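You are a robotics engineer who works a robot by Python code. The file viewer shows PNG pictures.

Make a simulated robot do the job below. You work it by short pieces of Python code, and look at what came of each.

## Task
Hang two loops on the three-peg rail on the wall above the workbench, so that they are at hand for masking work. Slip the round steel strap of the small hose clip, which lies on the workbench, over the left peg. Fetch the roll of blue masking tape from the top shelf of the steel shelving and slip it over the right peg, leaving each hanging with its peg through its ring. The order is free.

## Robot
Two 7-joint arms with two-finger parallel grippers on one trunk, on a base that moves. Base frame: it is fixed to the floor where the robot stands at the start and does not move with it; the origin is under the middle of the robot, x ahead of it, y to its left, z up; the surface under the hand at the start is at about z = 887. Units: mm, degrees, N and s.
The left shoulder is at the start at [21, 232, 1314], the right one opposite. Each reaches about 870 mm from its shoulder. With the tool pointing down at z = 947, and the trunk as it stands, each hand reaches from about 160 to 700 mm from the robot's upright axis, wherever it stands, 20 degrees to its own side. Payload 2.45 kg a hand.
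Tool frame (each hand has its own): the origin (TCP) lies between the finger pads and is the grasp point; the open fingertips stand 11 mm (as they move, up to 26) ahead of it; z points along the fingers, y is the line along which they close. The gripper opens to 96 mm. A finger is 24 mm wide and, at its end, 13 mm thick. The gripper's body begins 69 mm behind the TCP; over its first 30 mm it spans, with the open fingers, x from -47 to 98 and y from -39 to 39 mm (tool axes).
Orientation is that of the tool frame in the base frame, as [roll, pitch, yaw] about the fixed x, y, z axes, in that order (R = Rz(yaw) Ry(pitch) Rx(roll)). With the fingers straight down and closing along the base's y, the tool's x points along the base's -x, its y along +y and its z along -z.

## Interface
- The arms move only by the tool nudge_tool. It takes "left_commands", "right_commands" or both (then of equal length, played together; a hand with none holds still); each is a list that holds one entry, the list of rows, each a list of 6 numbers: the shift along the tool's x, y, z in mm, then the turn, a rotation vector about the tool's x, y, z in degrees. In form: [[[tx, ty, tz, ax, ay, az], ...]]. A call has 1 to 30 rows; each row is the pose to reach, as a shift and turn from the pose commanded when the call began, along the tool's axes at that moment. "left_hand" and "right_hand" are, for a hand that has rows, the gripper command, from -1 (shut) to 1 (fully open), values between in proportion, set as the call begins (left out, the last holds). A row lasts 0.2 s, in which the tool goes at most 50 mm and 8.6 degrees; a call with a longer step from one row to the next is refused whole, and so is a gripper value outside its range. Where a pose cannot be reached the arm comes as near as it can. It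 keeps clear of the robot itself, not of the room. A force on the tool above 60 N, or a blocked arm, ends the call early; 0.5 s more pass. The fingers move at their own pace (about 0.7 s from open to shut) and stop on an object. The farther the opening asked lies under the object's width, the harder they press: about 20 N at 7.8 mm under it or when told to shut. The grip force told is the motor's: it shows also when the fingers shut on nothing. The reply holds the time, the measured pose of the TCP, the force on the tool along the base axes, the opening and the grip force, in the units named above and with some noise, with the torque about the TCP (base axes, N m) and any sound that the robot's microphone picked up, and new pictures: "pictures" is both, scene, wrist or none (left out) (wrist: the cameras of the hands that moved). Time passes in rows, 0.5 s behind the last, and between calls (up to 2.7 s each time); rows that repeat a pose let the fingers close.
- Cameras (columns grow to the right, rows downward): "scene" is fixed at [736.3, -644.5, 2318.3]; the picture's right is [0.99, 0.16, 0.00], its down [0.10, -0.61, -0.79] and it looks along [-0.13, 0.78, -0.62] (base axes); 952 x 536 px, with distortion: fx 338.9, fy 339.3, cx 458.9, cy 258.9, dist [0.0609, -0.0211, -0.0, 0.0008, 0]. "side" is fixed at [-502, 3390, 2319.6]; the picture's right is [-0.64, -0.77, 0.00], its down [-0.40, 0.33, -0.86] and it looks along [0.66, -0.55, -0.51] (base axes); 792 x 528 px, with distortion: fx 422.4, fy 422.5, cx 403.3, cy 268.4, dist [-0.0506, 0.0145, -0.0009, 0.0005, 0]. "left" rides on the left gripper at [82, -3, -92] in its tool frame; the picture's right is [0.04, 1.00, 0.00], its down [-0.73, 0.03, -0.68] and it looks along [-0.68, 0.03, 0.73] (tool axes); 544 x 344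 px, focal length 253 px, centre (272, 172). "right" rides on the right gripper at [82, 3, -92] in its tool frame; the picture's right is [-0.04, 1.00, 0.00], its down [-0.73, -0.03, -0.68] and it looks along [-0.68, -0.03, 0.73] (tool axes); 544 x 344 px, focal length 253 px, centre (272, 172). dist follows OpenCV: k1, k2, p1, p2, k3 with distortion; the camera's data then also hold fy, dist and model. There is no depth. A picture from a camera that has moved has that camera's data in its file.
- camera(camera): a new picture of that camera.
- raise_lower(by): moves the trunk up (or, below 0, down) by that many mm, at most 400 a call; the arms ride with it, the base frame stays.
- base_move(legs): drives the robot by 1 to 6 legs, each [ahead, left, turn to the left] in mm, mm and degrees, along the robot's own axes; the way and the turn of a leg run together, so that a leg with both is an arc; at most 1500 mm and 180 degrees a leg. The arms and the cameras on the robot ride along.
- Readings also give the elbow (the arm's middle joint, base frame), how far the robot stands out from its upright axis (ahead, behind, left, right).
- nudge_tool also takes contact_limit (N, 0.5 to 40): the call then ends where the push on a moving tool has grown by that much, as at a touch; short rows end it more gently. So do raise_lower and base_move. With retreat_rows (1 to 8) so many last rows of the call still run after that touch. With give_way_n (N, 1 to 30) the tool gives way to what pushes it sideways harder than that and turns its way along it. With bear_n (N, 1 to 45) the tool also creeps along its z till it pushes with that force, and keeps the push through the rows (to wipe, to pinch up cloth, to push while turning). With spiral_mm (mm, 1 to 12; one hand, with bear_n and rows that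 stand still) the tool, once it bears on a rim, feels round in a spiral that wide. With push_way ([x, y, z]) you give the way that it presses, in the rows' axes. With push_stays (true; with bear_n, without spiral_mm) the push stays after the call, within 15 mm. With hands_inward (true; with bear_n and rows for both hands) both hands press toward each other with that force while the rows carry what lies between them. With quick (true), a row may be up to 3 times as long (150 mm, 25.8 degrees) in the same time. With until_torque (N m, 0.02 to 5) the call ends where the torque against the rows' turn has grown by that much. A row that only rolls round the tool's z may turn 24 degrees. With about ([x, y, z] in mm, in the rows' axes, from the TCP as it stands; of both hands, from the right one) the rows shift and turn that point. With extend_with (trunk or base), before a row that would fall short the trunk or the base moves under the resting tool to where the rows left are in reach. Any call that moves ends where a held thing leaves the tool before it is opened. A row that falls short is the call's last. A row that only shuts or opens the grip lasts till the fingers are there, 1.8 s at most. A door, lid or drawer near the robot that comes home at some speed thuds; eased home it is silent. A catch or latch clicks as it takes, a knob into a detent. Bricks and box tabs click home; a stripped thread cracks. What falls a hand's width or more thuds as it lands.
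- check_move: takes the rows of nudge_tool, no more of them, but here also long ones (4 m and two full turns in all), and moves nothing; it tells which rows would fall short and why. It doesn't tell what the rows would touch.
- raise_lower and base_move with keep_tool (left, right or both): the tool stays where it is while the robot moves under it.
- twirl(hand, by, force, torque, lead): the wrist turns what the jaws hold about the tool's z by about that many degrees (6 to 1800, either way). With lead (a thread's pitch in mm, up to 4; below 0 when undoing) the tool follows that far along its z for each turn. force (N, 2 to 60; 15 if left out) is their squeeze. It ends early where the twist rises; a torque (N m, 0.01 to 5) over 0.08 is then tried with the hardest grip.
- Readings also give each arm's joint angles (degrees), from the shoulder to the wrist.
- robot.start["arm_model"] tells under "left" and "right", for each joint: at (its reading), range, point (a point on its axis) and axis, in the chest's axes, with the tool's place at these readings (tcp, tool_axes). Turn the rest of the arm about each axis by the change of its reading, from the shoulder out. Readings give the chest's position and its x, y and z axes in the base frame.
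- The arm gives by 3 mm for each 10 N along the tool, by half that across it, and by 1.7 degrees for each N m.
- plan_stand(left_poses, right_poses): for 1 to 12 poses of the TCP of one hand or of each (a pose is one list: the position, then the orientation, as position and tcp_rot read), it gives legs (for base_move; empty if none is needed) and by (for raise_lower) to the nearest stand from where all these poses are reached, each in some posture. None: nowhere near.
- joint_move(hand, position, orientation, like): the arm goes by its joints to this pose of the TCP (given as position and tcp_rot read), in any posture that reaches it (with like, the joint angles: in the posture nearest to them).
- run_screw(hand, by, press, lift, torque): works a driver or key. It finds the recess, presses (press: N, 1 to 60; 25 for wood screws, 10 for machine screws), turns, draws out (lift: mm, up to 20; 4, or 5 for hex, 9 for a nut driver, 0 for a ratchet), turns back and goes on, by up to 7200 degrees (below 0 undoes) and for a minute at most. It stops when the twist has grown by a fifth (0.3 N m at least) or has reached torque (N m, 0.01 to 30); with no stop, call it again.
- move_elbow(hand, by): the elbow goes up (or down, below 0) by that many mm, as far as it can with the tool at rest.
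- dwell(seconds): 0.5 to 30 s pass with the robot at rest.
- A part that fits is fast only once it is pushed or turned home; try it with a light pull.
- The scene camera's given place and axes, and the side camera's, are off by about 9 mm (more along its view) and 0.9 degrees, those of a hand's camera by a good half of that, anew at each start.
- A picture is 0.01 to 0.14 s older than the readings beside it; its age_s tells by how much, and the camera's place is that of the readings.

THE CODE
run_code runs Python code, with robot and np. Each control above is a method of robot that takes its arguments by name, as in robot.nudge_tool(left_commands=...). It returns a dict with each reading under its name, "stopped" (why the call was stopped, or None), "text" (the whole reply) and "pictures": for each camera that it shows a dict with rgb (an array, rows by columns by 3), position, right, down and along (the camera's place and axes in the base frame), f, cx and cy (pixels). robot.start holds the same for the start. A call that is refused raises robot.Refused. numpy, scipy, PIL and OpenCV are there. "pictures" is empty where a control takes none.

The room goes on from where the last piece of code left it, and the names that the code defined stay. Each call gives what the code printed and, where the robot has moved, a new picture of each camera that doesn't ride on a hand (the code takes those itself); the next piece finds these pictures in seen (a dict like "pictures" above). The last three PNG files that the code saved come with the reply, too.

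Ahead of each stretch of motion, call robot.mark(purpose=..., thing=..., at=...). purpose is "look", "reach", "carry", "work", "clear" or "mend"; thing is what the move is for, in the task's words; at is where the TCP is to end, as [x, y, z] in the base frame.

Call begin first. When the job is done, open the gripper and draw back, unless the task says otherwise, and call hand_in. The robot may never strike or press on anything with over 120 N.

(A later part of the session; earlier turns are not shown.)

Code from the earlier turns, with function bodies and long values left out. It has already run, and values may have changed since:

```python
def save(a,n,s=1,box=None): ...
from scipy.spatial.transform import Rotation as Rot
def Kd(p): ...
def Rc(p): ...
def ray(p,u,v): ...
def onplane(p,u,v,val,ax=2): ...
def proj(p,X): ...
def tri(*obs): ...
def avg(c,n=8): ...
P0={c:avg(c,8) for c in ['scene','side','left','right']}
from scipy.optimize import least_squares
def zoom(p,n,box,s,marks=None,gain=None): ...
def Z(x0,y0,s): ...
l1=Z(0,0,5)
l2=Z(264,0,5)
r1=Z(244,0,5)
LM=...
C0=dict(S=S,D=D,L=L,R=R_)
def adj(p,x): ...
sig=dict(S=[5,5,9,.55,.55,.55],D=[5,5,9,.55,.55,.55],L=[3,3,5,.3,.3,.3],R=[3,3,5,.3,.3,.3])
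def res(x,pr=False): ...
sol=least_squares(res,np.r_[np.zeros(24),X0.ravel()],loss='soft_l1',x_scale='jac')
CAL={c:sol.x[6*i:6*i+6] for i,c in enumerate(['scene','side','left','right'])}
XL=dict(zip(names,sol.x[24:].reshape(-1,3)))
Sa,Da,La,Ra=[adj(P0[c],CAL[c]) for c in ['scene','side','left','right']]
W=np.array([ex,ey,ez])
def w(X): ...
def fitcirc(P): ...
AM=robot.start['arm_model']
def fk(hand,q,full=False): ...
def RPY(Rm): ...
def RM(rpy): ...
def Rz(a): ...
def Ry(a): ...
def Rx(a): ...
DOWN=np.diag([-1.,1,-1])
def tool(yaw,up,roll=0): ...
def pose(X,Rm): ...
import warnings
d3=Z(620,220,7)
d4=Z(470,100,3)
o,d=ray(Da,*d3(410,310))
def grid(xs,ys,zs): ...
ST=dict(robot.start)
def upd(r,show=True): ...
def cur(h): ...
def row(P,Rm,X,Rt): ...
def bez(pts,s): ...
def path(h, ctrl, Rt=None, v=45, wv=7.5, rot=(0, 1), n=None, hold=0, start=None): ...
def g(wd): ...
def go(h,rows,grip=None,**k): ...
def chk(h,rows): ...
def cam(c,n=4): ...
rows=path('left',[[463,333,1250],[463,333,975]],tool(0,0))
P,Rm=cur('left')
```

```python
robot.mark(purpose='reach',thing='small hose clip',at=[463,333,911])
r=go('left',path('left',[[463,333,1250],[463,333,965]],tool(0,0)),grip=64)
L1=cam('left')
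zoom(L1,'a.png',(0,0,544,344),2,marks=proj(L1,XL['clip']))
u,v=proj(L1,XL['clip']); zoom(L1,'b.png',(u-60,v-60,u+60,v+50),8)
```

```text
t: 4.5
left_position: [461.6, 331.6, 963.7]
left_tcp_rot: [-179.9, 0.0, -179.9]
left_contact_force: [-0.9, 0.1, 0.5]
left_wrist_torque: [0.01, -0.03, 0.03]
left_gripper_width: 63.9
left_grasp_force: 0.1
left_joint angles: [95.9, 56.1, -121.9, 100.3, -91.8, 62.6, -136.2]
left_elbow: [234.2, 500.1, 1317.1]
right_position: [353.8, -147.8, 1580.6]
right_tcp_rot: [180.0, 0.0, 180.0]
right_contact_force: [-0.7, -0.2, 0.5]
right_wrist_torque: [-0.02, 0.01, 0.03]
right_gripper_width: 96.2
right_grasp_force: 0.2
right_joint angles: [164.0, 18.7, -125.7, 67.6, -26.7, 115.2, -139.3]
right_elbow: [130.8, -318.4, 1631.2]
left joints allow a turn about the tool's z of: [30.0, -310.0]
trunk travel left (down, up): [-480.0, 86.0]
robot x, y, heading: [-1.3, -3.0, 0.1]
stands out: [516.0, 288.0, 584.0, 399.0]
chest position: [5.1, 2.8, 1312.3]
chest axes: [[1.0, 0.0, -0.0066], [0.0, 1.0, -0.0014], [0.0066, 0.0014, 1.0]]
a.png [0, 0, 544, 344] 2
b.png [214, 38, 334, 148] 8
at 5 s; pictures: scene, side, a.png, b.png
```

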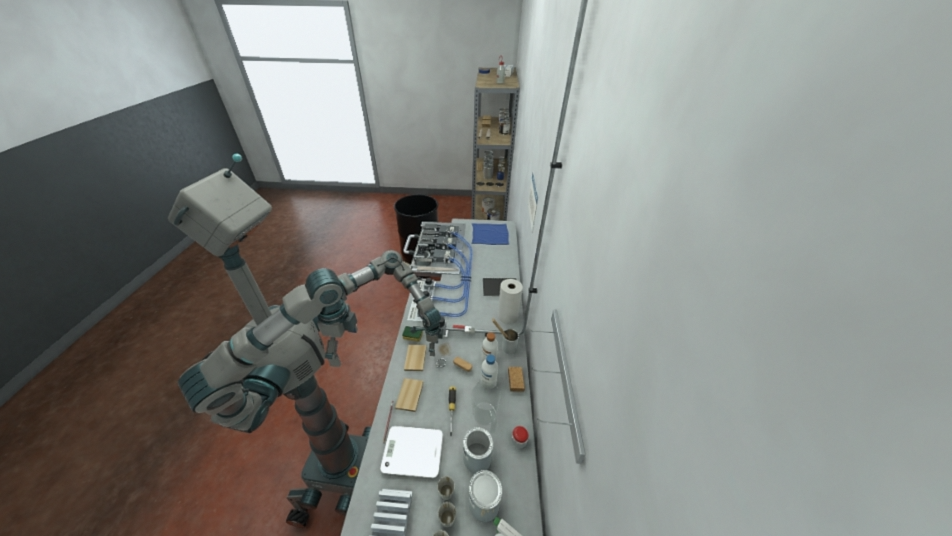

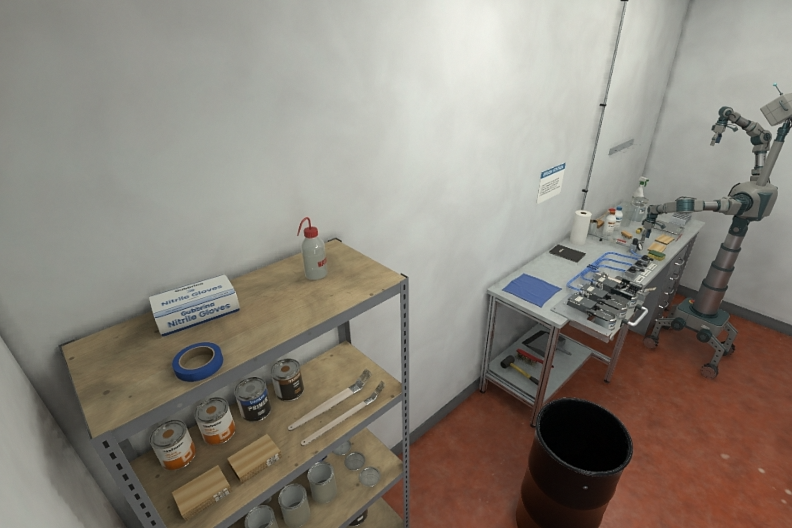

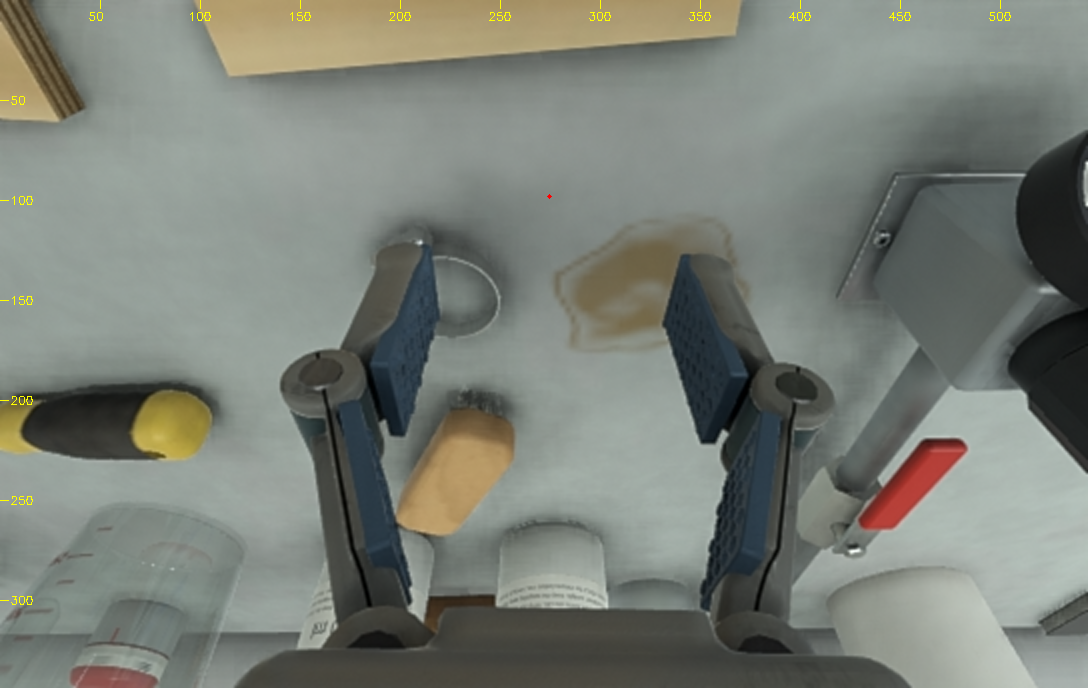

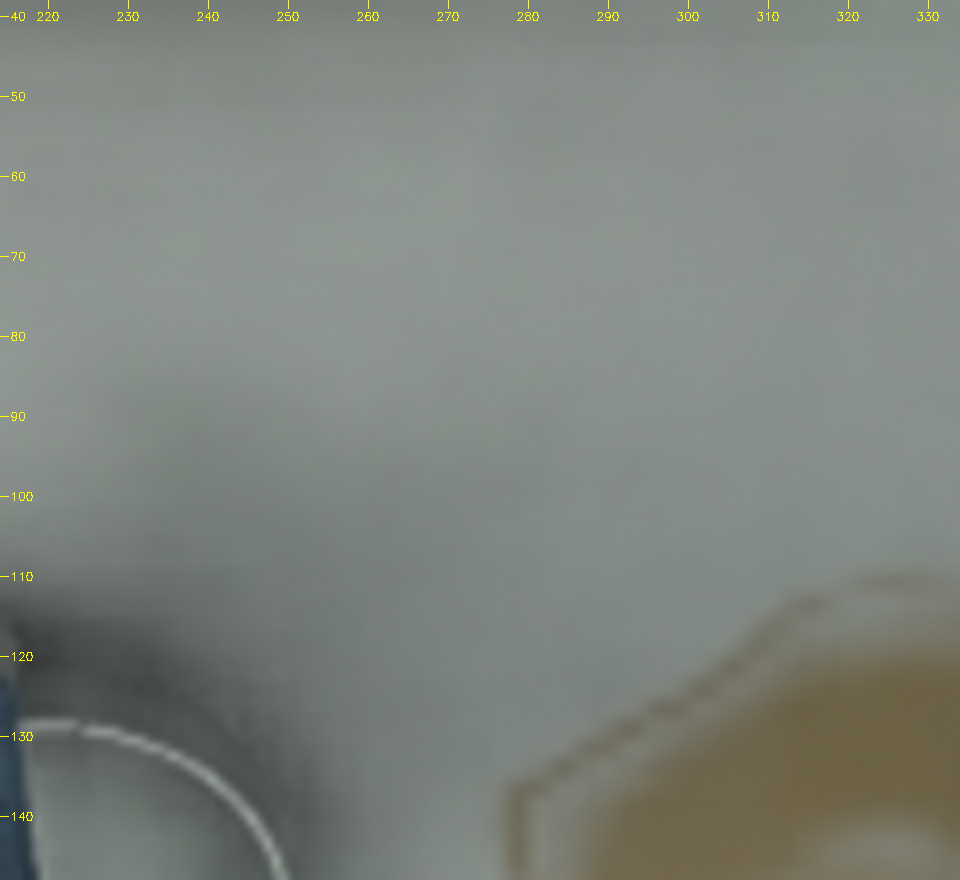

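```python
S1=cam('scene',8); D1=cam('side',8); R1=cam('right',8); L1=cam('left',8)
df=np.abs(S1['rgb']-Sa['rgb']).max(2)
a=np.hstack([Sa['rgb'][280:480,370:550],S1['rgb'][280:480,370:550],np.dstack([np.clip(df*4,0,255)]*3)[280:480,370:550]])
save(a,'a.png',3)
zoom(L1,'b.png',(170,100,280,190),9,gain=1)
zoom(R1,'c.png',(380,0,500,100),8)
```

```text
b.png [170, 100, 280, 190] 9
c.png [380, 0, 500, 100] 8
at 5 s; pictures: a.png, b.png, c.png
```

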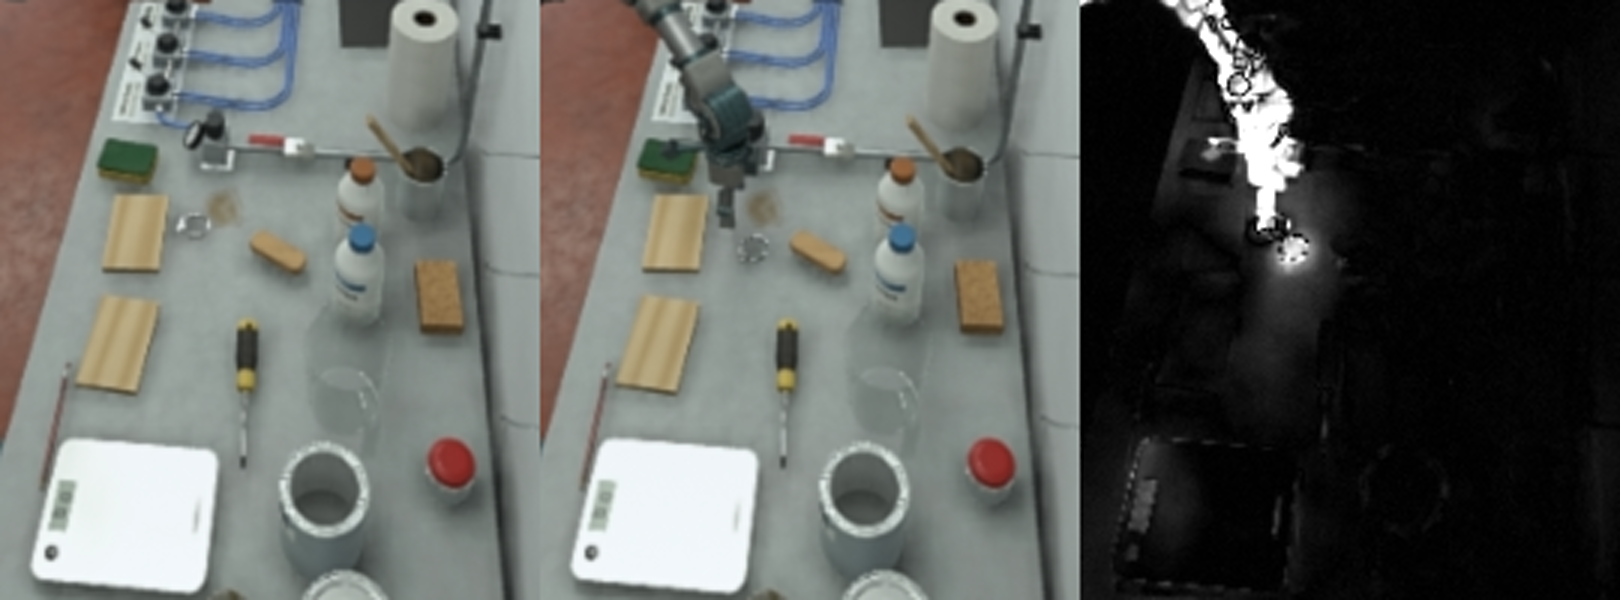

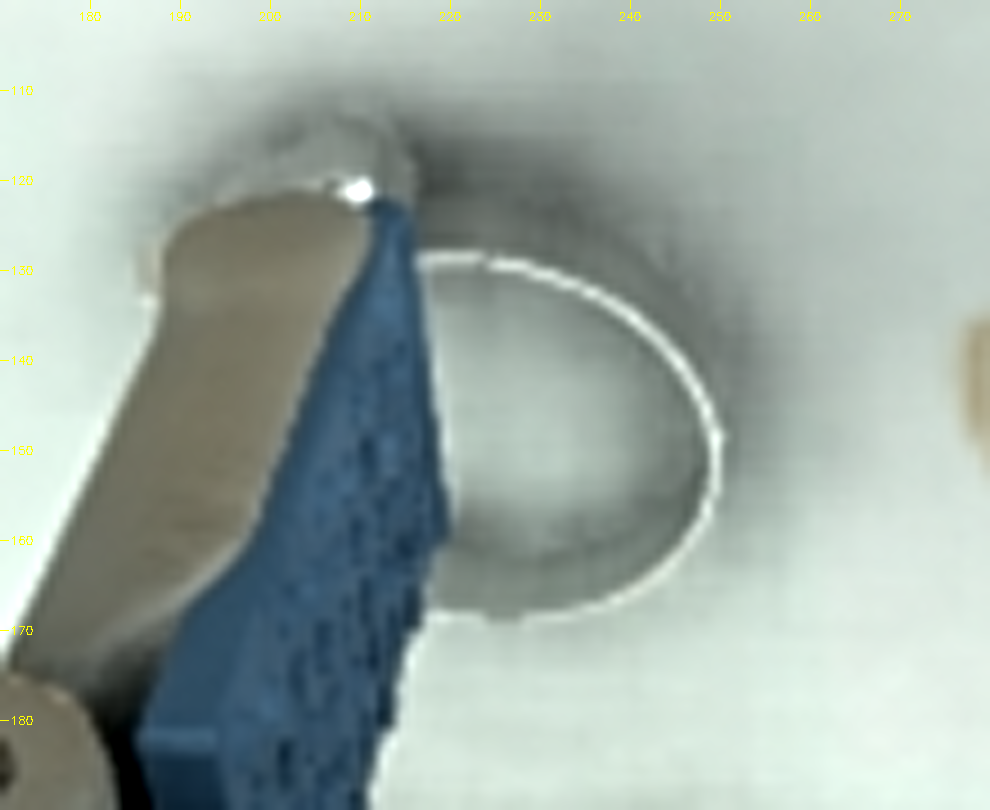

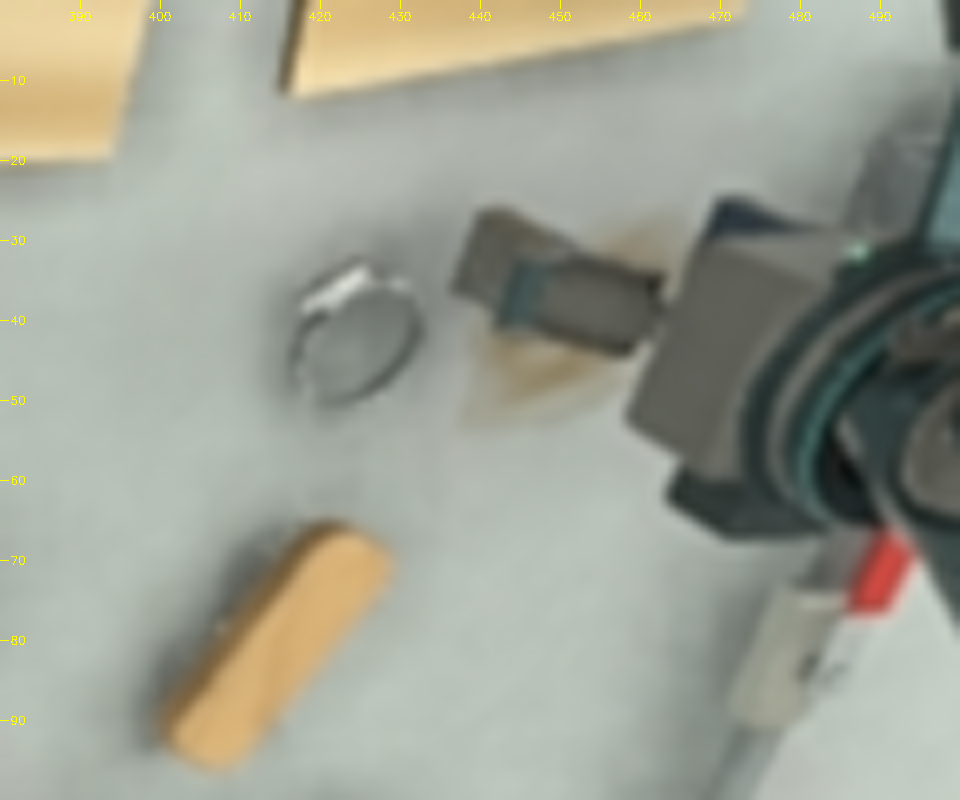

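```python
b1=Z(170,100,9)
ringpx=[b1(*q) for q in [(425,260),(470,257),(530,268),(590,291),(640,325),(690,380),(716,440),(712,500),(680,555),(630,595),(570,615),(500,621),(440,616)]]
for z in [895,897,900]: print(z,fitcirc([onplane(L1,*q,z) for q in ringpx]))
print('bottom far',onplane(L1,*b1(520,555),887),'top far',onplane(L1,*b1(520,620),897))
c1=Z(380,0,8)
print('R centre',onplane(R1,*c1(358,345),892),'housing',onplane(R1,*c1(305,305),897),onplane(R1,*c1(365,272),897))
print('L housing',onplane(L1,*b1(358,190),897),onplane(L1,*b1(145,300),897))
zoom(L1,'a.png',(130,100,430,240),5)
zoom(L1,'b.png',(0,0,544,344),3)
```

```text
895 (array([508.6, 294.8]), np.float64(20.482793217500166), array([-0.1,  0.1, -0. , -0. , -0.2, -0. ,  0.2,  0.1, -0.1, -0. , -0.2,
       -0.2,  0.3]))
897 (array([507. , 295.2]), np.float64(20.226951648573767), array([-0.1,  0.1, -0. , -0. , -0.2, -0. ,  0.2,  0.1, -0.1, -0. , -0.2,
       -0.2,  0.3]))
900 (array([504.6, 295.9]), np.float64(19.84318929517608), array([-0.1,  0.1, -0. , -0. , -0.2, -0. ,  0.2,  0.1, -0.1, -0. , -0.2,
       -0.2,  0.3]))
bottom far [527.5 295.4 887. ] top far [526.9 296.8 897. ]
R centre [504.1 299.4 892. ] housing [488.4 272.9 897. ] [478.7 290.3 897. ]
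L housing [480.7 287.4 897. ] [492.1 268.4 897. ]
a.png [130, 100, 430, 240] 5
b.png [0, 0, 544, 344] 3
at 5 s; pictures: a.png, b.png
```

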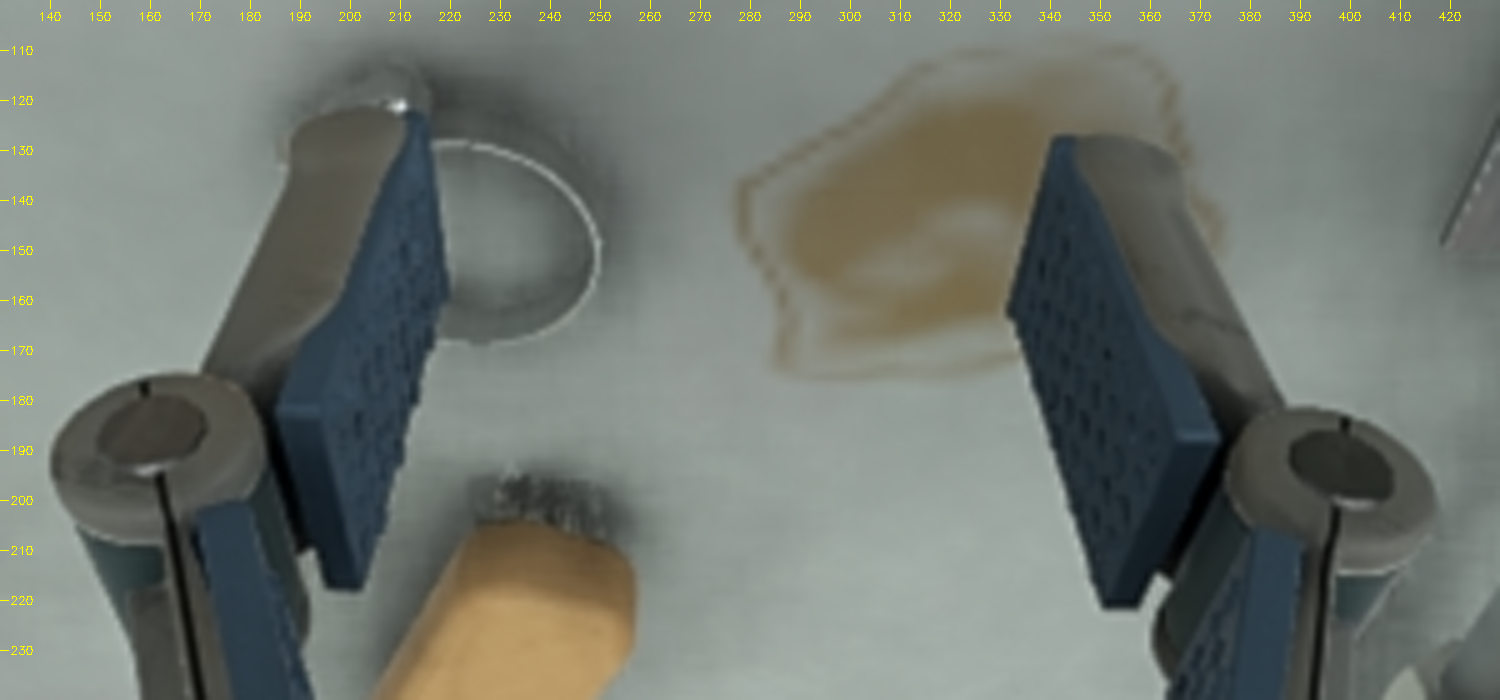

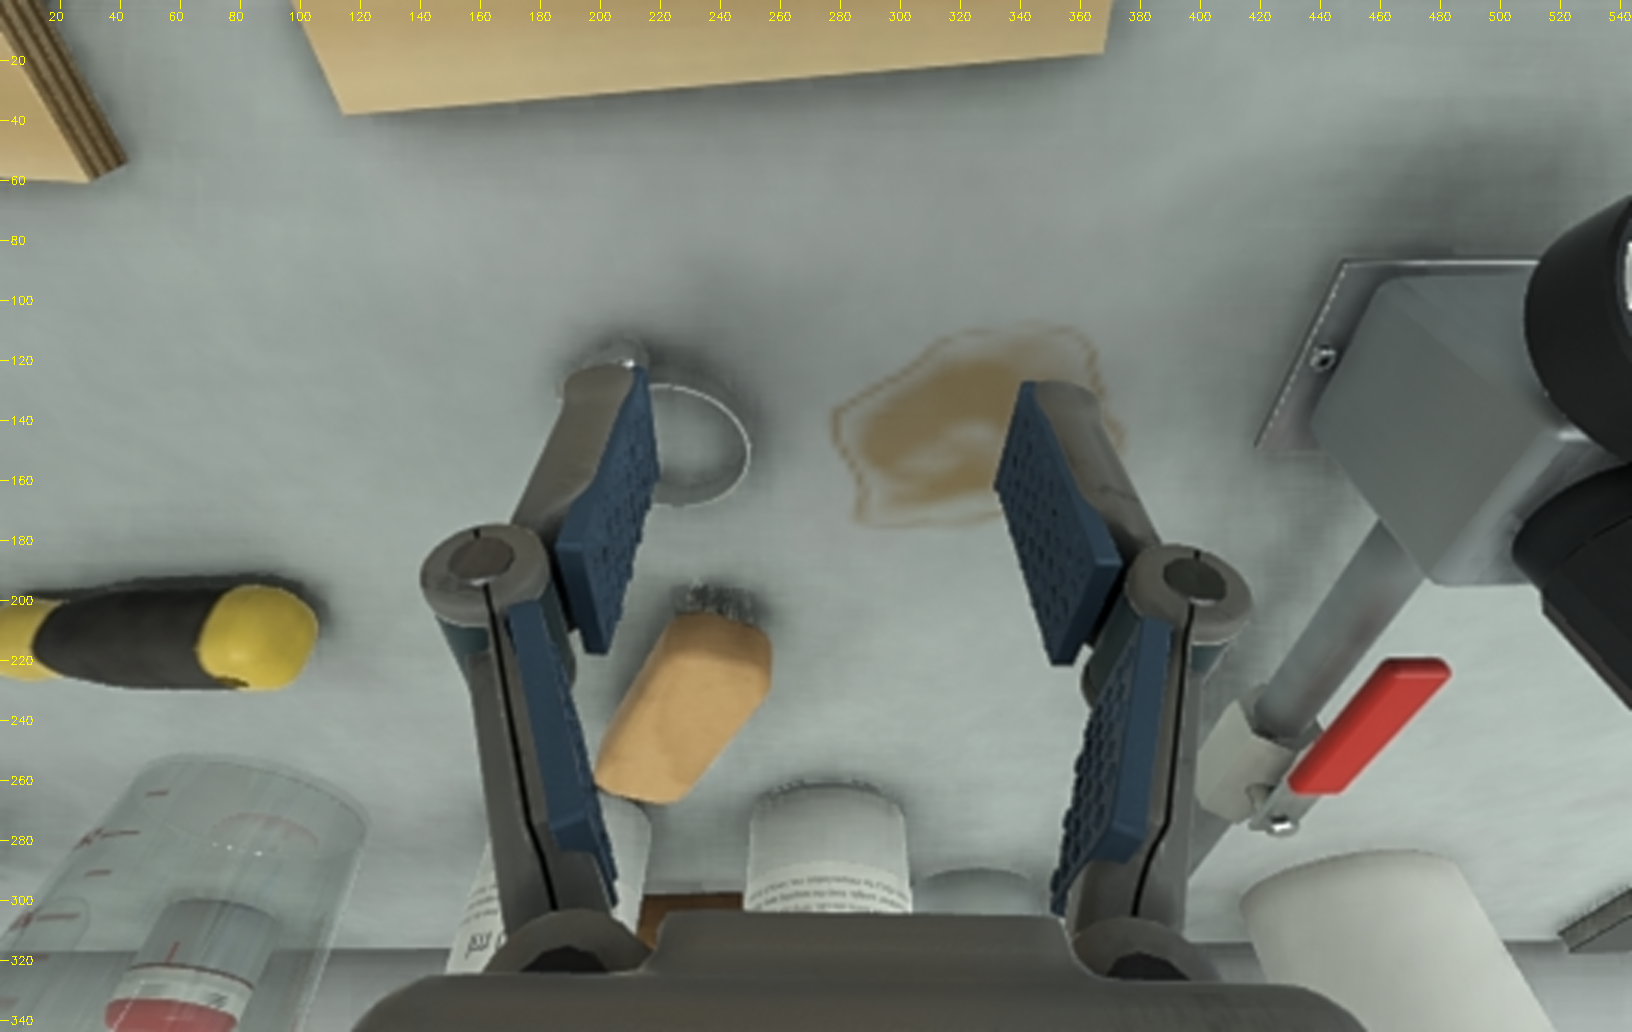

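```python
def totool(p,h,PR=None):
    P,Rm=PR or cur(h); q=dict(p); q['position']=Rm.T@(p['position']-P)
    for k in ['right','down','along']: q[k]=Rm.T@p[k]
    return q
L1raw=avg('left',8)
def nominal(p,h,PR=None):
    q=totool(p,h,PR); print(q['position'],np.round(Rc(q),3).tolist()); return q
LT=nominal(L1raw,'left'); nominal(P0['left'],'left',(np.array(robot.start['left_position']),RM(robot.start['left_tcp_rot'])))
a1=Z(130,100,5); b3=Z(0,0,3)
pads=[(a1(428,113),1,-1,0),(a1(451,300),-1,-1,0),(a1(321,411),1,-1,1),(a1(361,591),-1,-1,1),(a1(1052,135),1,1,0),(a1(1006,313),-1,1,0),(a1(1176,436),1,1,1),(a1(1104,609),-1,1,1)]
LTa=adj(LT,CAL['left'])
for uv,sx,sy,k in pads: print(onplane(LTa,*uv,sy*32,1))
for n,uv in dict(w1b=b3(90,183),w2a=b3(343,116),w2b=b3(1104,53),lever=b3(1420,667),brush=b3(684,713)).items():
    print(n,proj(L1,XL[n])-uv); LM[n]['M']=uv
LM['st1']=dict(L=l2(329,308),M=a1(779,374),R=r1(970,266))
LM['st2']=dict(L=l2(322,229),M=a1(741,187))
LM['w1bb']=dict(M=b3(128,161))
for n in ['st1','st2']: XL[n]=onplane(L1,*LM[n]['M'],887)
XL['w1bb']=onplane(L1,*LM['w1bb']['M'],887)
names=list(LM)
def res(x,pr=False):
    C={c:adj(C0[c],x[6*i:6*i+6]) for i,c in enumerate('SDLR')}; C['M']=adj(L1raw,x[12:18]); T=adj(LT,x[12:18])
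    hw,zt,zb,hy=x[24:28]
    X=dict(zip(names,x[28:].reshape(-1,3)));r=[]
    for i,c in enumerate('SDLR'): r+=list(x[6*i:6*i+6]/sig[c])
    for n in names:
        for c,uv in LM[n].items():
            e=proj(C[c],X[n])-uv; r+=list(e/(1. if c=='M' else .5))
            if pr and np.abs(e).max()>.8: print('  ',n,c,e)
    for uv,sx,sy,k in pads:
        e=proj(T,[sx*hw,sy*hy,[zt,zb][k]])-uv; r+=list(e/1.)
        if pr: print('pad',e)
    r.append((hy-32)/.5); r+=list((X['w1bb']-X['w1b'])[:2]/.3)
    for n,z in dict(cl1=888,cl2=888,cl3=888,cl4=888,clip=893,sdtip=890,st1=887).items(): r.append((X[n][2]-z)/2.5)
    for a,b in [('st1','st2'),('st1','w1bb')]: r.append((X[a][2]-X[b][2])/.3)
    for a,b in [('sh1','sh2'),('sh1','sh3'),('sh1','sh4'),('Rt','Lt'),('ra2','ra3'),('sg1','sg2')]: r.append((X[a][2]-X[b][2])/2)
    return np.array(r)
sol2=least_squares(res,np.r_[sol.x[:24],11,20,-15,32,np.array([XL[n] for n in names]).ravel()],loss='soft_l1',x_scale='jac')
res(sol2.x,True); print(np.round(sol2.x[:24].reshape(4,6),2).tolist(),sol2.x[24:28])
XL2=dict(zip(names,sol2.x[28:].reshape(-1,3)))
for n in ['st1','w1b','w1bb','Lt','Rt','Rb','ra3','sh3']: print(n,XL2[n])
L1b=adj(L1raw,sol2.x[12:18]); print(fitcirc([onplane(L1b,*q,XL2['st1'][2]+9) for q in ringpx]))
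```

```text
[ 80.2  -3.2 -90.7] [[0.038, 0.999, -0.001], [-0.734, 0.027, -0.679], [-0.678, 0.026, 0.734]]
[ 79.7  -4.1 -90.7] [[0.039, 0.999, -0.002], [-0.737, 0.027, -0.676], [-0.675, 0.028, 0.737]]
[  1.7 -32.   32.4]
[-25.4 -32.   31.6]
[  5.4 -32.  -18.7]
[-17.7 -32.  -19.5]
[15.  32.  11.2]
[-7.2 32.  11. ]
[ 17.1  32.  -30.3]
[ -3.   32.  -30.4]
w1b [-1.3 -8.2]
w2a [ 1.8 -9.4]
w2b [  4.5 -10.5]
lever [ 2.3 -3.1]
brush [-0.6 -1.1]
   st2 L [0.2 1.1]
pad [-2.4  0.2]
pad [-1.9 -1.5]
pad [ 0.6 -0. ]
pad [1.6 0.8]
pad [2.3 0.1]
pad [ 2.  -0.6]
pad [-0.9 -0.4]
pad [-1.5  0.7]
[[2.63, 8.36, -8.67, 0.72, -0.38, -0.67], [-0.52, 3.9, 3.31, -0.23, 0.1, -0.7], [-2.53, -0.99, 0.92, 0.63, 0.03, 0.08], [-0.25, 0.29, -2.99, -0.08, -0.28, -0.56]] [ 11.5  17.3 -23.3  32. ]
st1 [540.8 344.8 887.2]
w1b [442.4 183.9 898.7]
w1bb [442.4 183.9 887.2]
Lt [ 856.7   81.9 1452.7]
Rt [ 869.1 -206.8 1455. ]
Rb [ 957.2 -200.7 1445.4]
ra3 [ 933.5  167.  1420.4]
sh3 [ 329.7 3540.7 1594.8]
(array([507.6, 292.5]), np.float64(20.277068491358197), array([-0.1,  0.1,  0. , -0. , -0.1, -0. ,  0.2,  0.1, -0.1, -0. , -0.2,
       -0.2,  0.3]))
at 5 s; pictures: none, as the robot has not moved
```

```python
CAL={c:sol2.x[6*i:6*i+6] for i,c in enumerate(['scene','side','left','right'])}; XL=XL2
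Sa,Da,La,Ra=[adj(P0[c],CAL[c]) for c in ['scene','side','left','right']]
LTa=adj(LT,CAL['left'])
for uv,sx in [(l1(888,670),1),(l1(936,855),-1),(l2(570,706),1),(l2(498,882),-1)]: print('96',onplane(LTa,*uv,sx*11.5,0))
for uv,sx,sy,k in pads: print('64',onplane(LTa,*uv,sx*11.5,0))
robot.mark(purpose='reach',thing='small hose clip',at=[507.6,293,912])
r=go('left',path('left',[[507.6,293,960],[507.6,293,932]],tool(35,0),rot=(0,.9)),grip=58)
L2=cam('left',8)
zoom(L2,'a.png',(180,60,380,220),6,marks=proj(L2,[507.6,293,896]))
```

```text
96 [ 11.5 -46.5   7. ]
96 [-11.5 -46.5   6.7]
96 [11.5 46.4  6.4]
96 [-11.5  46.3   6.4]
64 [ 11.5 -30.9  17.6]
64 [-11.5 -30.8  16.2]
64 [ 11.5 -32.2 -23.4]
64 [-11.5 -32.8 -22.9]
64 [11.5 30.9 17.4]
64 [-11.5  30.8  16.8]
64 [ 11.5  32.3 -23.5]
64 [-11.5  32.7 -23. ]
t: 6.4
left_position: [508.2, 293.0, 931.7]
left_tcp_rot: [179.8, -0.3, -145.3]
left_contact_force: [0.1, 0.0, 0.7]
left_wrist_torque: [-0.06, 0.0, 0.03]
left_gripper_width: 58.1
left_grasp_force: 0.1
left_joint angles: [90.4, 44.9, -120.1, 88.0, -88.5, 60.2, -102.6]
left_elbow: [285.2, 454.3, 1298.8]
right_position: [354.1, -148.2, 1580.5]
right_tcp_rot: [180.0, 0.0, 180.0]
right_contact_force: [0.4, 0.5, 0.4]
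right_wrist_torque: [0.03, 0.0, 0.0]
right_gripper_width: 96.2
right_grasp_force: 0.0
right_joint angles: [164.0, 18.6, -125.7, 67.6, -26.6, 115.2, -139.3]
right_elbow: [130.4, -318.6, 1628.7]
left joints allow a turn about the tool's z of: [70.0, -280.0]
trunk travel left (down, up): [-480.0, 86.0]
robot x, y, heading: [-1.3, -3.0, 0.1]
stands out: [564.0, 288.0, 537.0, 400.0]
chest position: [5.8, 1.3, 1311.8]
chest axes: [[1.0, 0.0, -0.007], [0.0, 1.0, -0.0009], [0.007, 0.0009, 1.0]]
a.png [180, 60, 380, 220] 6
at 6 s; pictures: scene, side, a.png
```

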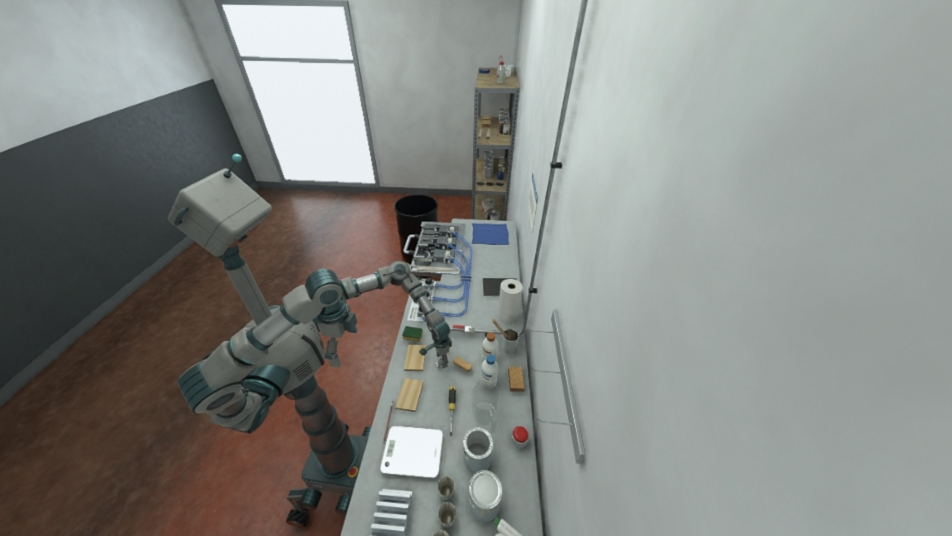

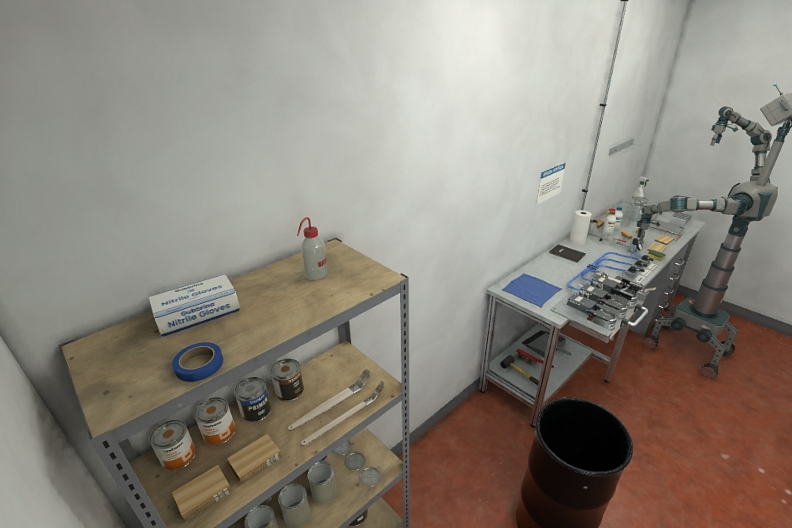

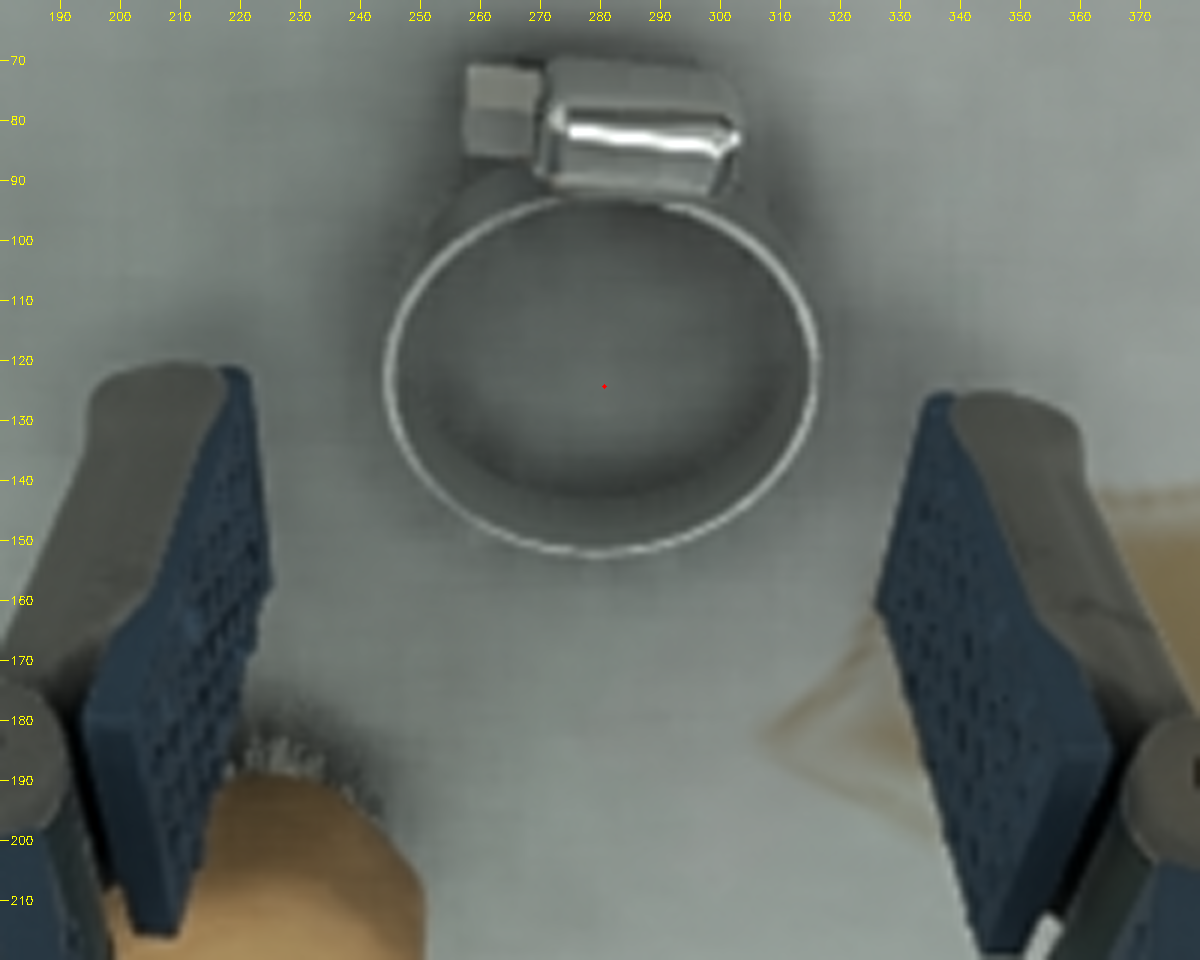

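```python
a2=Z(180,60,6)
ring2=[a2(*q) for q in [(387,380),(420,280),(500,215),(700,209),(775,262),(816,360),(790,455),(700,530),(600,554),(500,535),(425,475)]]
for z in [894,896,898]: print(z,fitcirc([onplane(L2,*q,z) for q in ring2])[:2],fitcirc([onplane(L1b,*q,z) for q in ringpx])[:2])
c=fitcirc([onplane(L2,*q,896.3) for q in ring2])[0]
r=go('left',path('left',[[c[0],c[1],913.3]],tool(35,0),n=4),contact_limit=6)
if not r['stopped']:
    r=go('left',[[0]*6]*3,grip=33)
L3=cam('left',4)
zoom(L3,'a.png',(180,80,380,240),6)
```

```text
894 (array([509. , 293.8]), np.float64(20.77612317266049)) (array([509.4, 292. ]), np.float64(20.566740050134335))
896 (array([508., 293.]), np.float64(20.451364711517094)) (array([507.8, 292.4]), np.float64(20.308131109364055))
898 (array([507.1, 292.2]), np.float64(20.12660625038678)) (array([506.2, 292.8]), np.float64(20.049522168592144))
t: 7.5
left_position: [508.0, 292.2, 915.7]
left_tcp_rot: [-180.0, 0.1, -144.8]
left_contact_force: [0.5, 0.1, 0.1]
left_wrist_torque: [-0.01, 0.0, -0.03]
left_gripper_width: 58.1
left_grasp_force: 0.0
left_joint angles: [88.4, 44.1, -120.2, 86.6, -89.6, 58.3, -102.1]
left_elbow: [284.3, 451.2, 1290.8]
right_position: [354.0, -147.8, 1580.5]
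right_tcp_rot: [180.0, 0.0, 180.0]
right_contact_force: [0.5, -0.3, -0.1]
right_wrist_torque: [0.0, 0.02, 0.0]
right_gripper_width: 96.2
right_grasp_force: 0.0
right_joint angles: [164.0, 18.6, -125.7, 67.6, -26.6, 115.2, -139.2]
right_elbow: [130.4, -318.6, 1628.7]
left joints allow a turn about the tool's z of: [70.0, -270.0]
trunk travel left (down, up): [-480.0, 86.0]
robot x, y, heading: [-1.3, -3.0, 0.1]
stands out: [564.0, 288.0, 534.0, 400.0]
chest position: [5.7, 1.5, 1312.0]
chest axes: [[1.0, 0.0, -0.007], [0.0, 1.0, -0.001], [0.007, 0.001, 1.0]]
t: 8.7
left_position: [507.6, 292.3, 915.8]
left_tcp_rot: [-179.9, 0.0, -144.9]
left_contact_force: [0.0, -0.5, -0.6]
left_mean force: [0.31, -0.05, -0.27]
left_wrist_torque: [0.03, 0.0, -0.01]
left_gripper_width: 41.6
left_grasp_force: 16.1
left_joint angles: [88.4, 44.2, -120.2, 86.6, -89.5, 58.3, -102.2]
left_elbow: [284.6, 452.0, 1290.7]
right_position: [353.8, -147.8, 1580.5]
right_tcp_rot: [180.0, 0.0, 180.0]
right_contact_force: [0.4, 0.2, 0.3]
right_mean force: [0.0, 0.07, -0.03]
right_wrist_torque: [0.01, 0.0, -0.01]
right_gripper_width: 96.2
right_grasp_force: 0.2
right_joint angles: [164.0, 18.6, -125.7, 67.6, -26.6, 115.2, -139.2]
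right_elbow: [130.4, -318.6, 1628.7]
left joints allow a turn about the tool's z of: [70.0, -270.0]
trunk travel left (down, up): [-480.0, 86.0]
robot x, y, heading: [-1.3, -3.0, 0.1]
stands out: [564.0, 288.0, 534.0, 399.0]
chest position: [5.6, 1.5, 1312.0]
chest axes: [[1.0, 0.0, -0.0069], [0.0, 1.0, -0.001], [0.0069, 0.001, 1.0]]
a.png [180, 80, 380, 240] 6
at 9 s; pictures: scene, side, a.png
```

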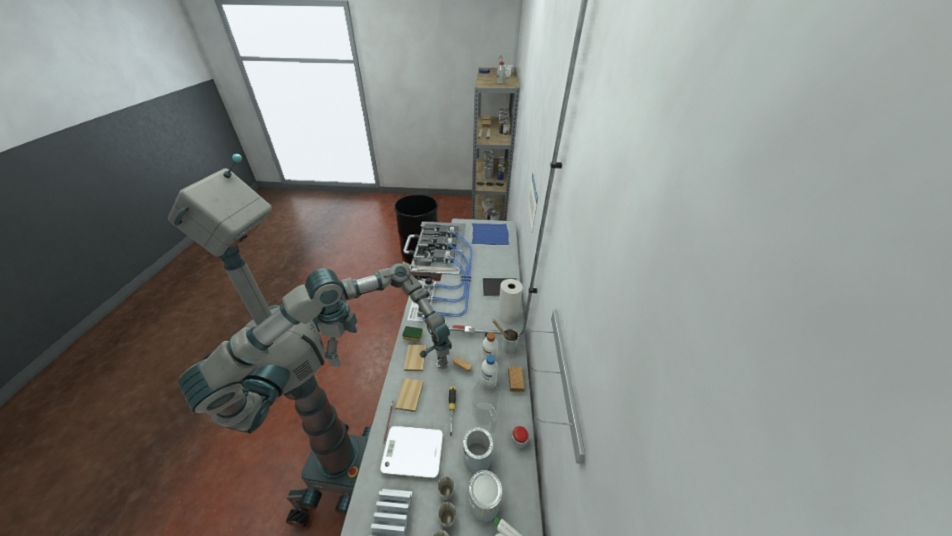

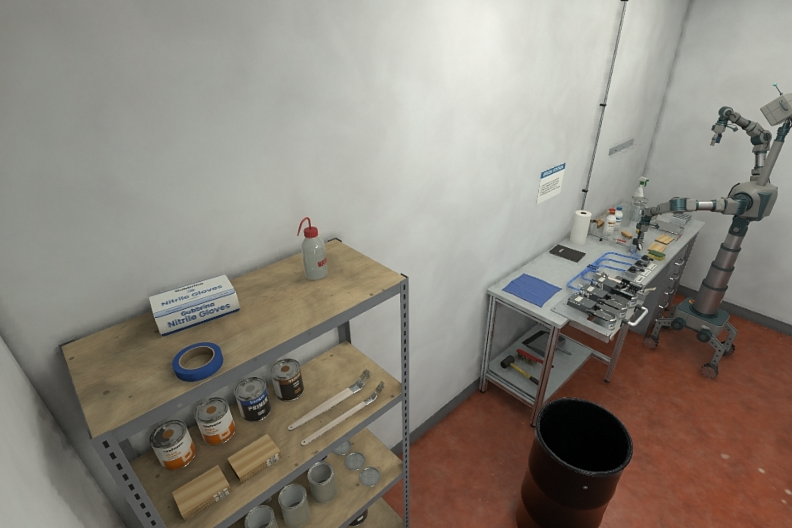

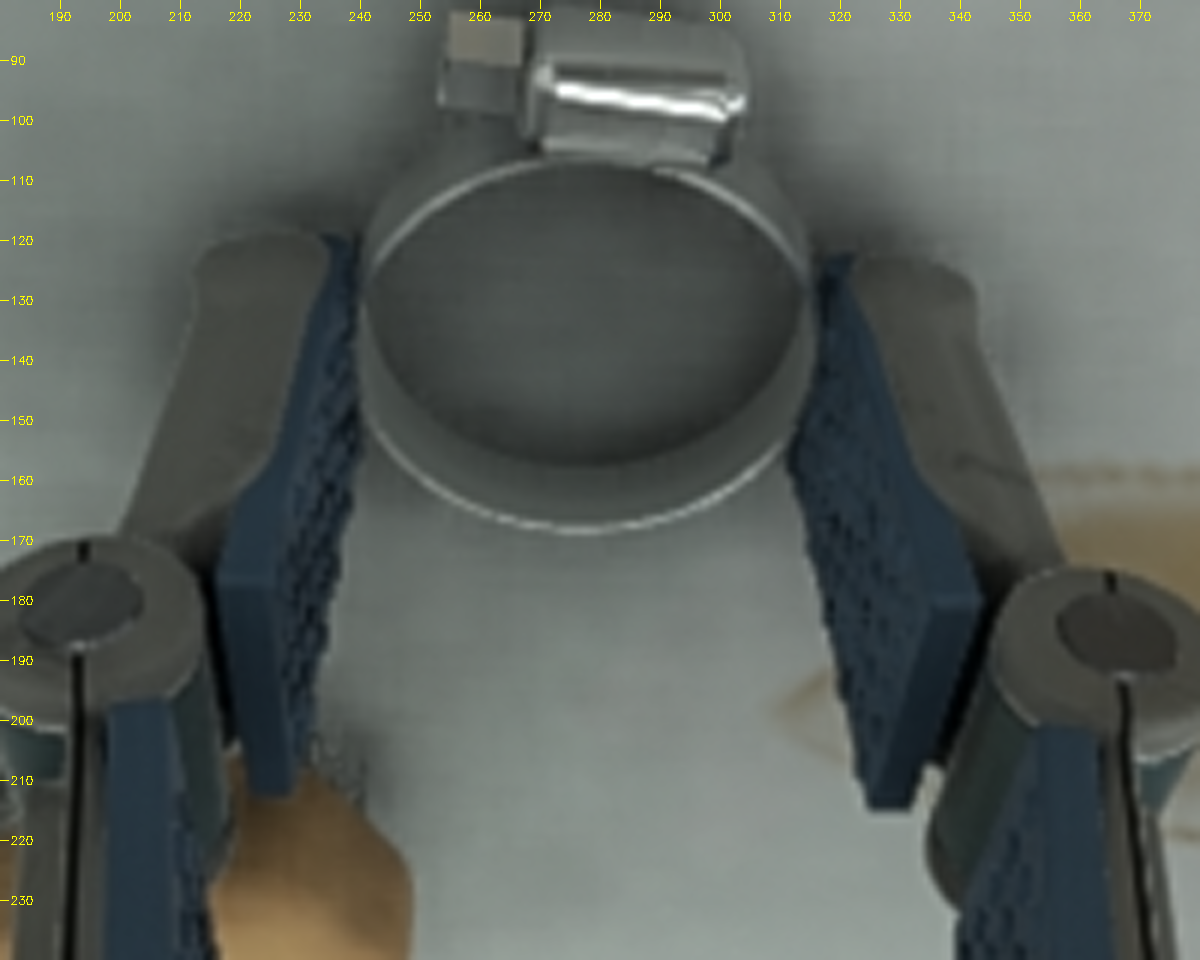

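```python
L3=cam('left',12)
a3=Z(180,80,6)
T3=totool(L3,'left')
ring3=[a3(*q) for q in [(375,265),(420,212),(480,177),(670,172),(740,205),(795,265),(780,440),(710,500),(580,529),(470,508),(385,440)]]
for z in [17,19,21]: print(z,fitcirc([onplane(T3,*q,z) for q in ring3])[:2])
for uv,sx in [((360,237),1),((362,450),-1),((822,255),1),((787,467),-1)]: print(onplane(T3,*a3(*uv),sx*11.5,0))
zoom(L3,'a.png',(205,75,350,190),9,gain=1)
```

```text
17 (array([ 1.4, -1.7]), np.float64(19.763254199919633))
19 (array([-0.1, -1.6]), np.float64(20.133553160046315))
21 (array([-1.6, -1.5]), np.float64(20.503852120172724))
[ 11.5 -20.7  19.6]
[-11.5 -21.6  19.7]
[11.5 17.8 19.4]
[-11.5  18.2  19.3]
a.png [205, 75, 350, 190] 9
at 9 s; pictures: a.png
```

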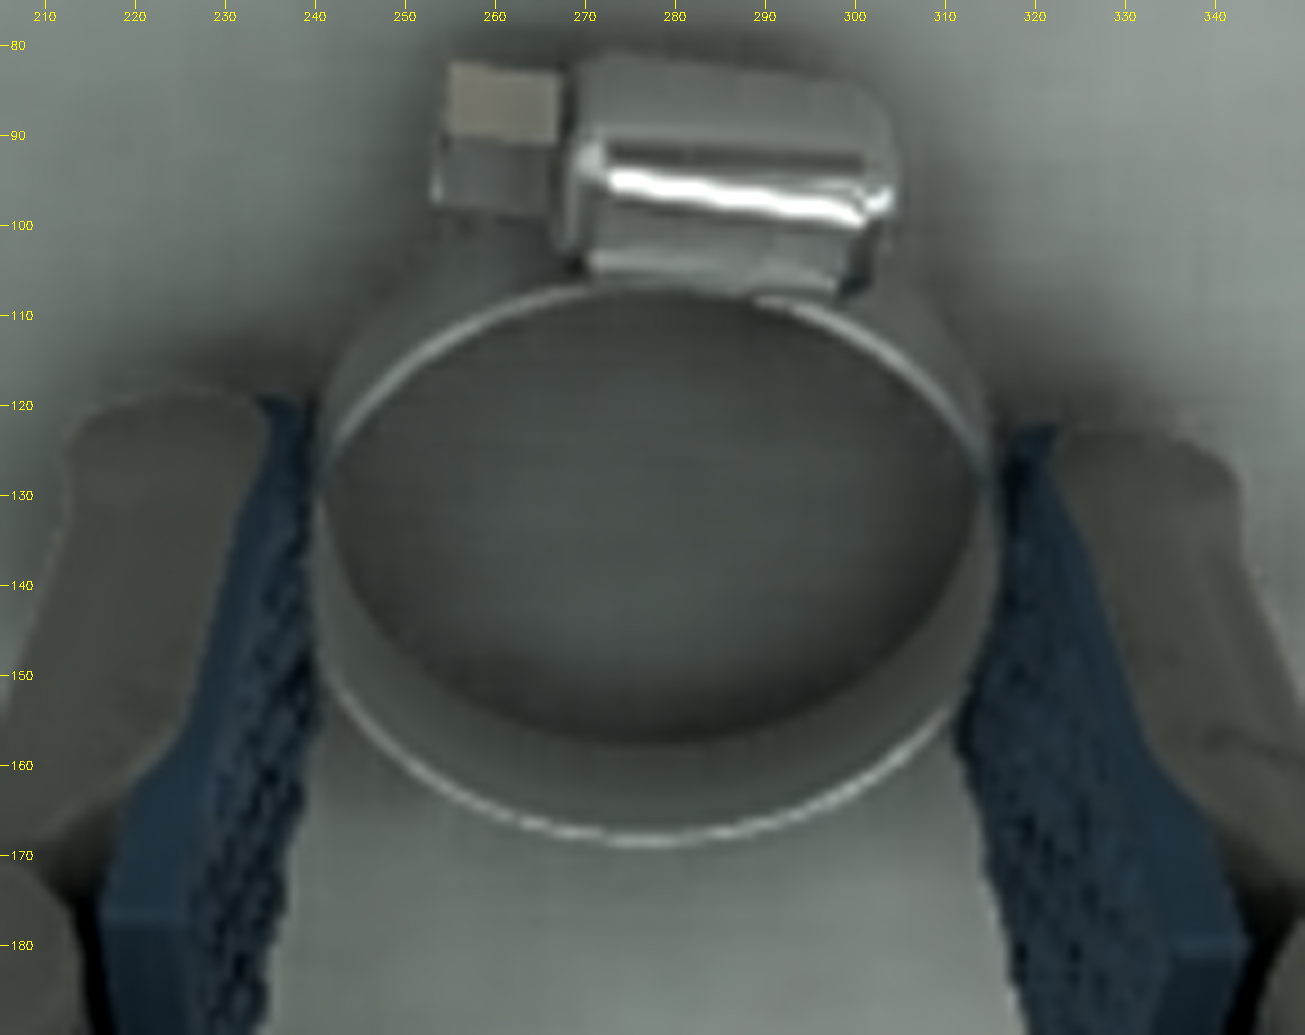

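```python
def brief(r,h):
    print('stopped:',r['stopped'],'t',r.get('t'))
    for k,v in r.items():
        if k in('text','pictures','stopped','t','chest axes'): continue
        o='right' if h=='left' else 'left'
        if not k.startswith(o): print('  ',k,v)
def go(h,rows,grip=None,**k):
    a={h+'_commands':[rows]}
    if grip is not None: a[h+'_hand']=float(g(grip))
    r=upd(robot.nudge_tool(**a,**k),False); brief(r,h); return r
robot.mark(purpose='reach',thing='small hose clip',at=[507.8,292.5,911])
r=go('left',[[0,0,z,0,0,0] for z in [0,0,1.7,3.4,5]],grip=48,contact_limit=5)
r=go('left',[[0]*6]*2,grip=33)
L3=cam('left',6)
zoom(L3,'a.png',(205,75,350,200),8,gain=1)
```

```text
stopped: None t 10.3
   left_position [508.4, 292.8, 911.2]
   left_tcp_rot [-179.9, 0.3, -144.9]
   left_contact_force [0.4, 0.7, 4.2]
   left_wrist_torque [0.12, 0.13, 0.01]
   left_gripper_width 48.6
   left_grasp_force 0.6
   left_joint angles [87.9, 43.9, -120.3, 86.3, -90.1, 57.8, -101.9]
   left_elbow [284.6, 452.3, 1286.7]
   left joints allow a turn about the tool's z of [70.0, -270.0]
   trunk travel left (down, up) [-480.0, 86.0]
   robot x, y, heading [-1.3, -3.0, 0.1]
   stands out [562.0, 288.0, 533.0, 400.0]
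   chest position [3.9, 0.8, 1313.8]
stopped: None t 11.0
   left_position [507.9, 292.3, 912.4]
   left_tcp_rot [-179.8, 0.1, -144.8]
   left_contact_force [-1.1, 2.0, 6.4]
   left_mean force [-0.16, 1.28, 6.11]
   left_wrist_torque [0.05, 0.15, -0.05]
   left_gripper_width 42.0
   left_grasp_force 17.2
   left_joint angles [88.0, 43.8, -120.2, 86.1, -89.9, 58.1, -102.1]
   left_elbow [289.0, 449.6, 1289.9]
   left joints allow a turn about the tool's z of [70.0, -270.0]
   trunk travel left (down, up) [-480.0, 86.0]
   robot x, y, heading [-1.3, -3.0, 0.1]
   stands out [563.0, 288.0, 532.0, 400.0]
   chest position [3.6, 0.8, 1313.8]
a.png [205, 75, 350, 200] 8
at 11 s; pictures: scene, side, a.png
```

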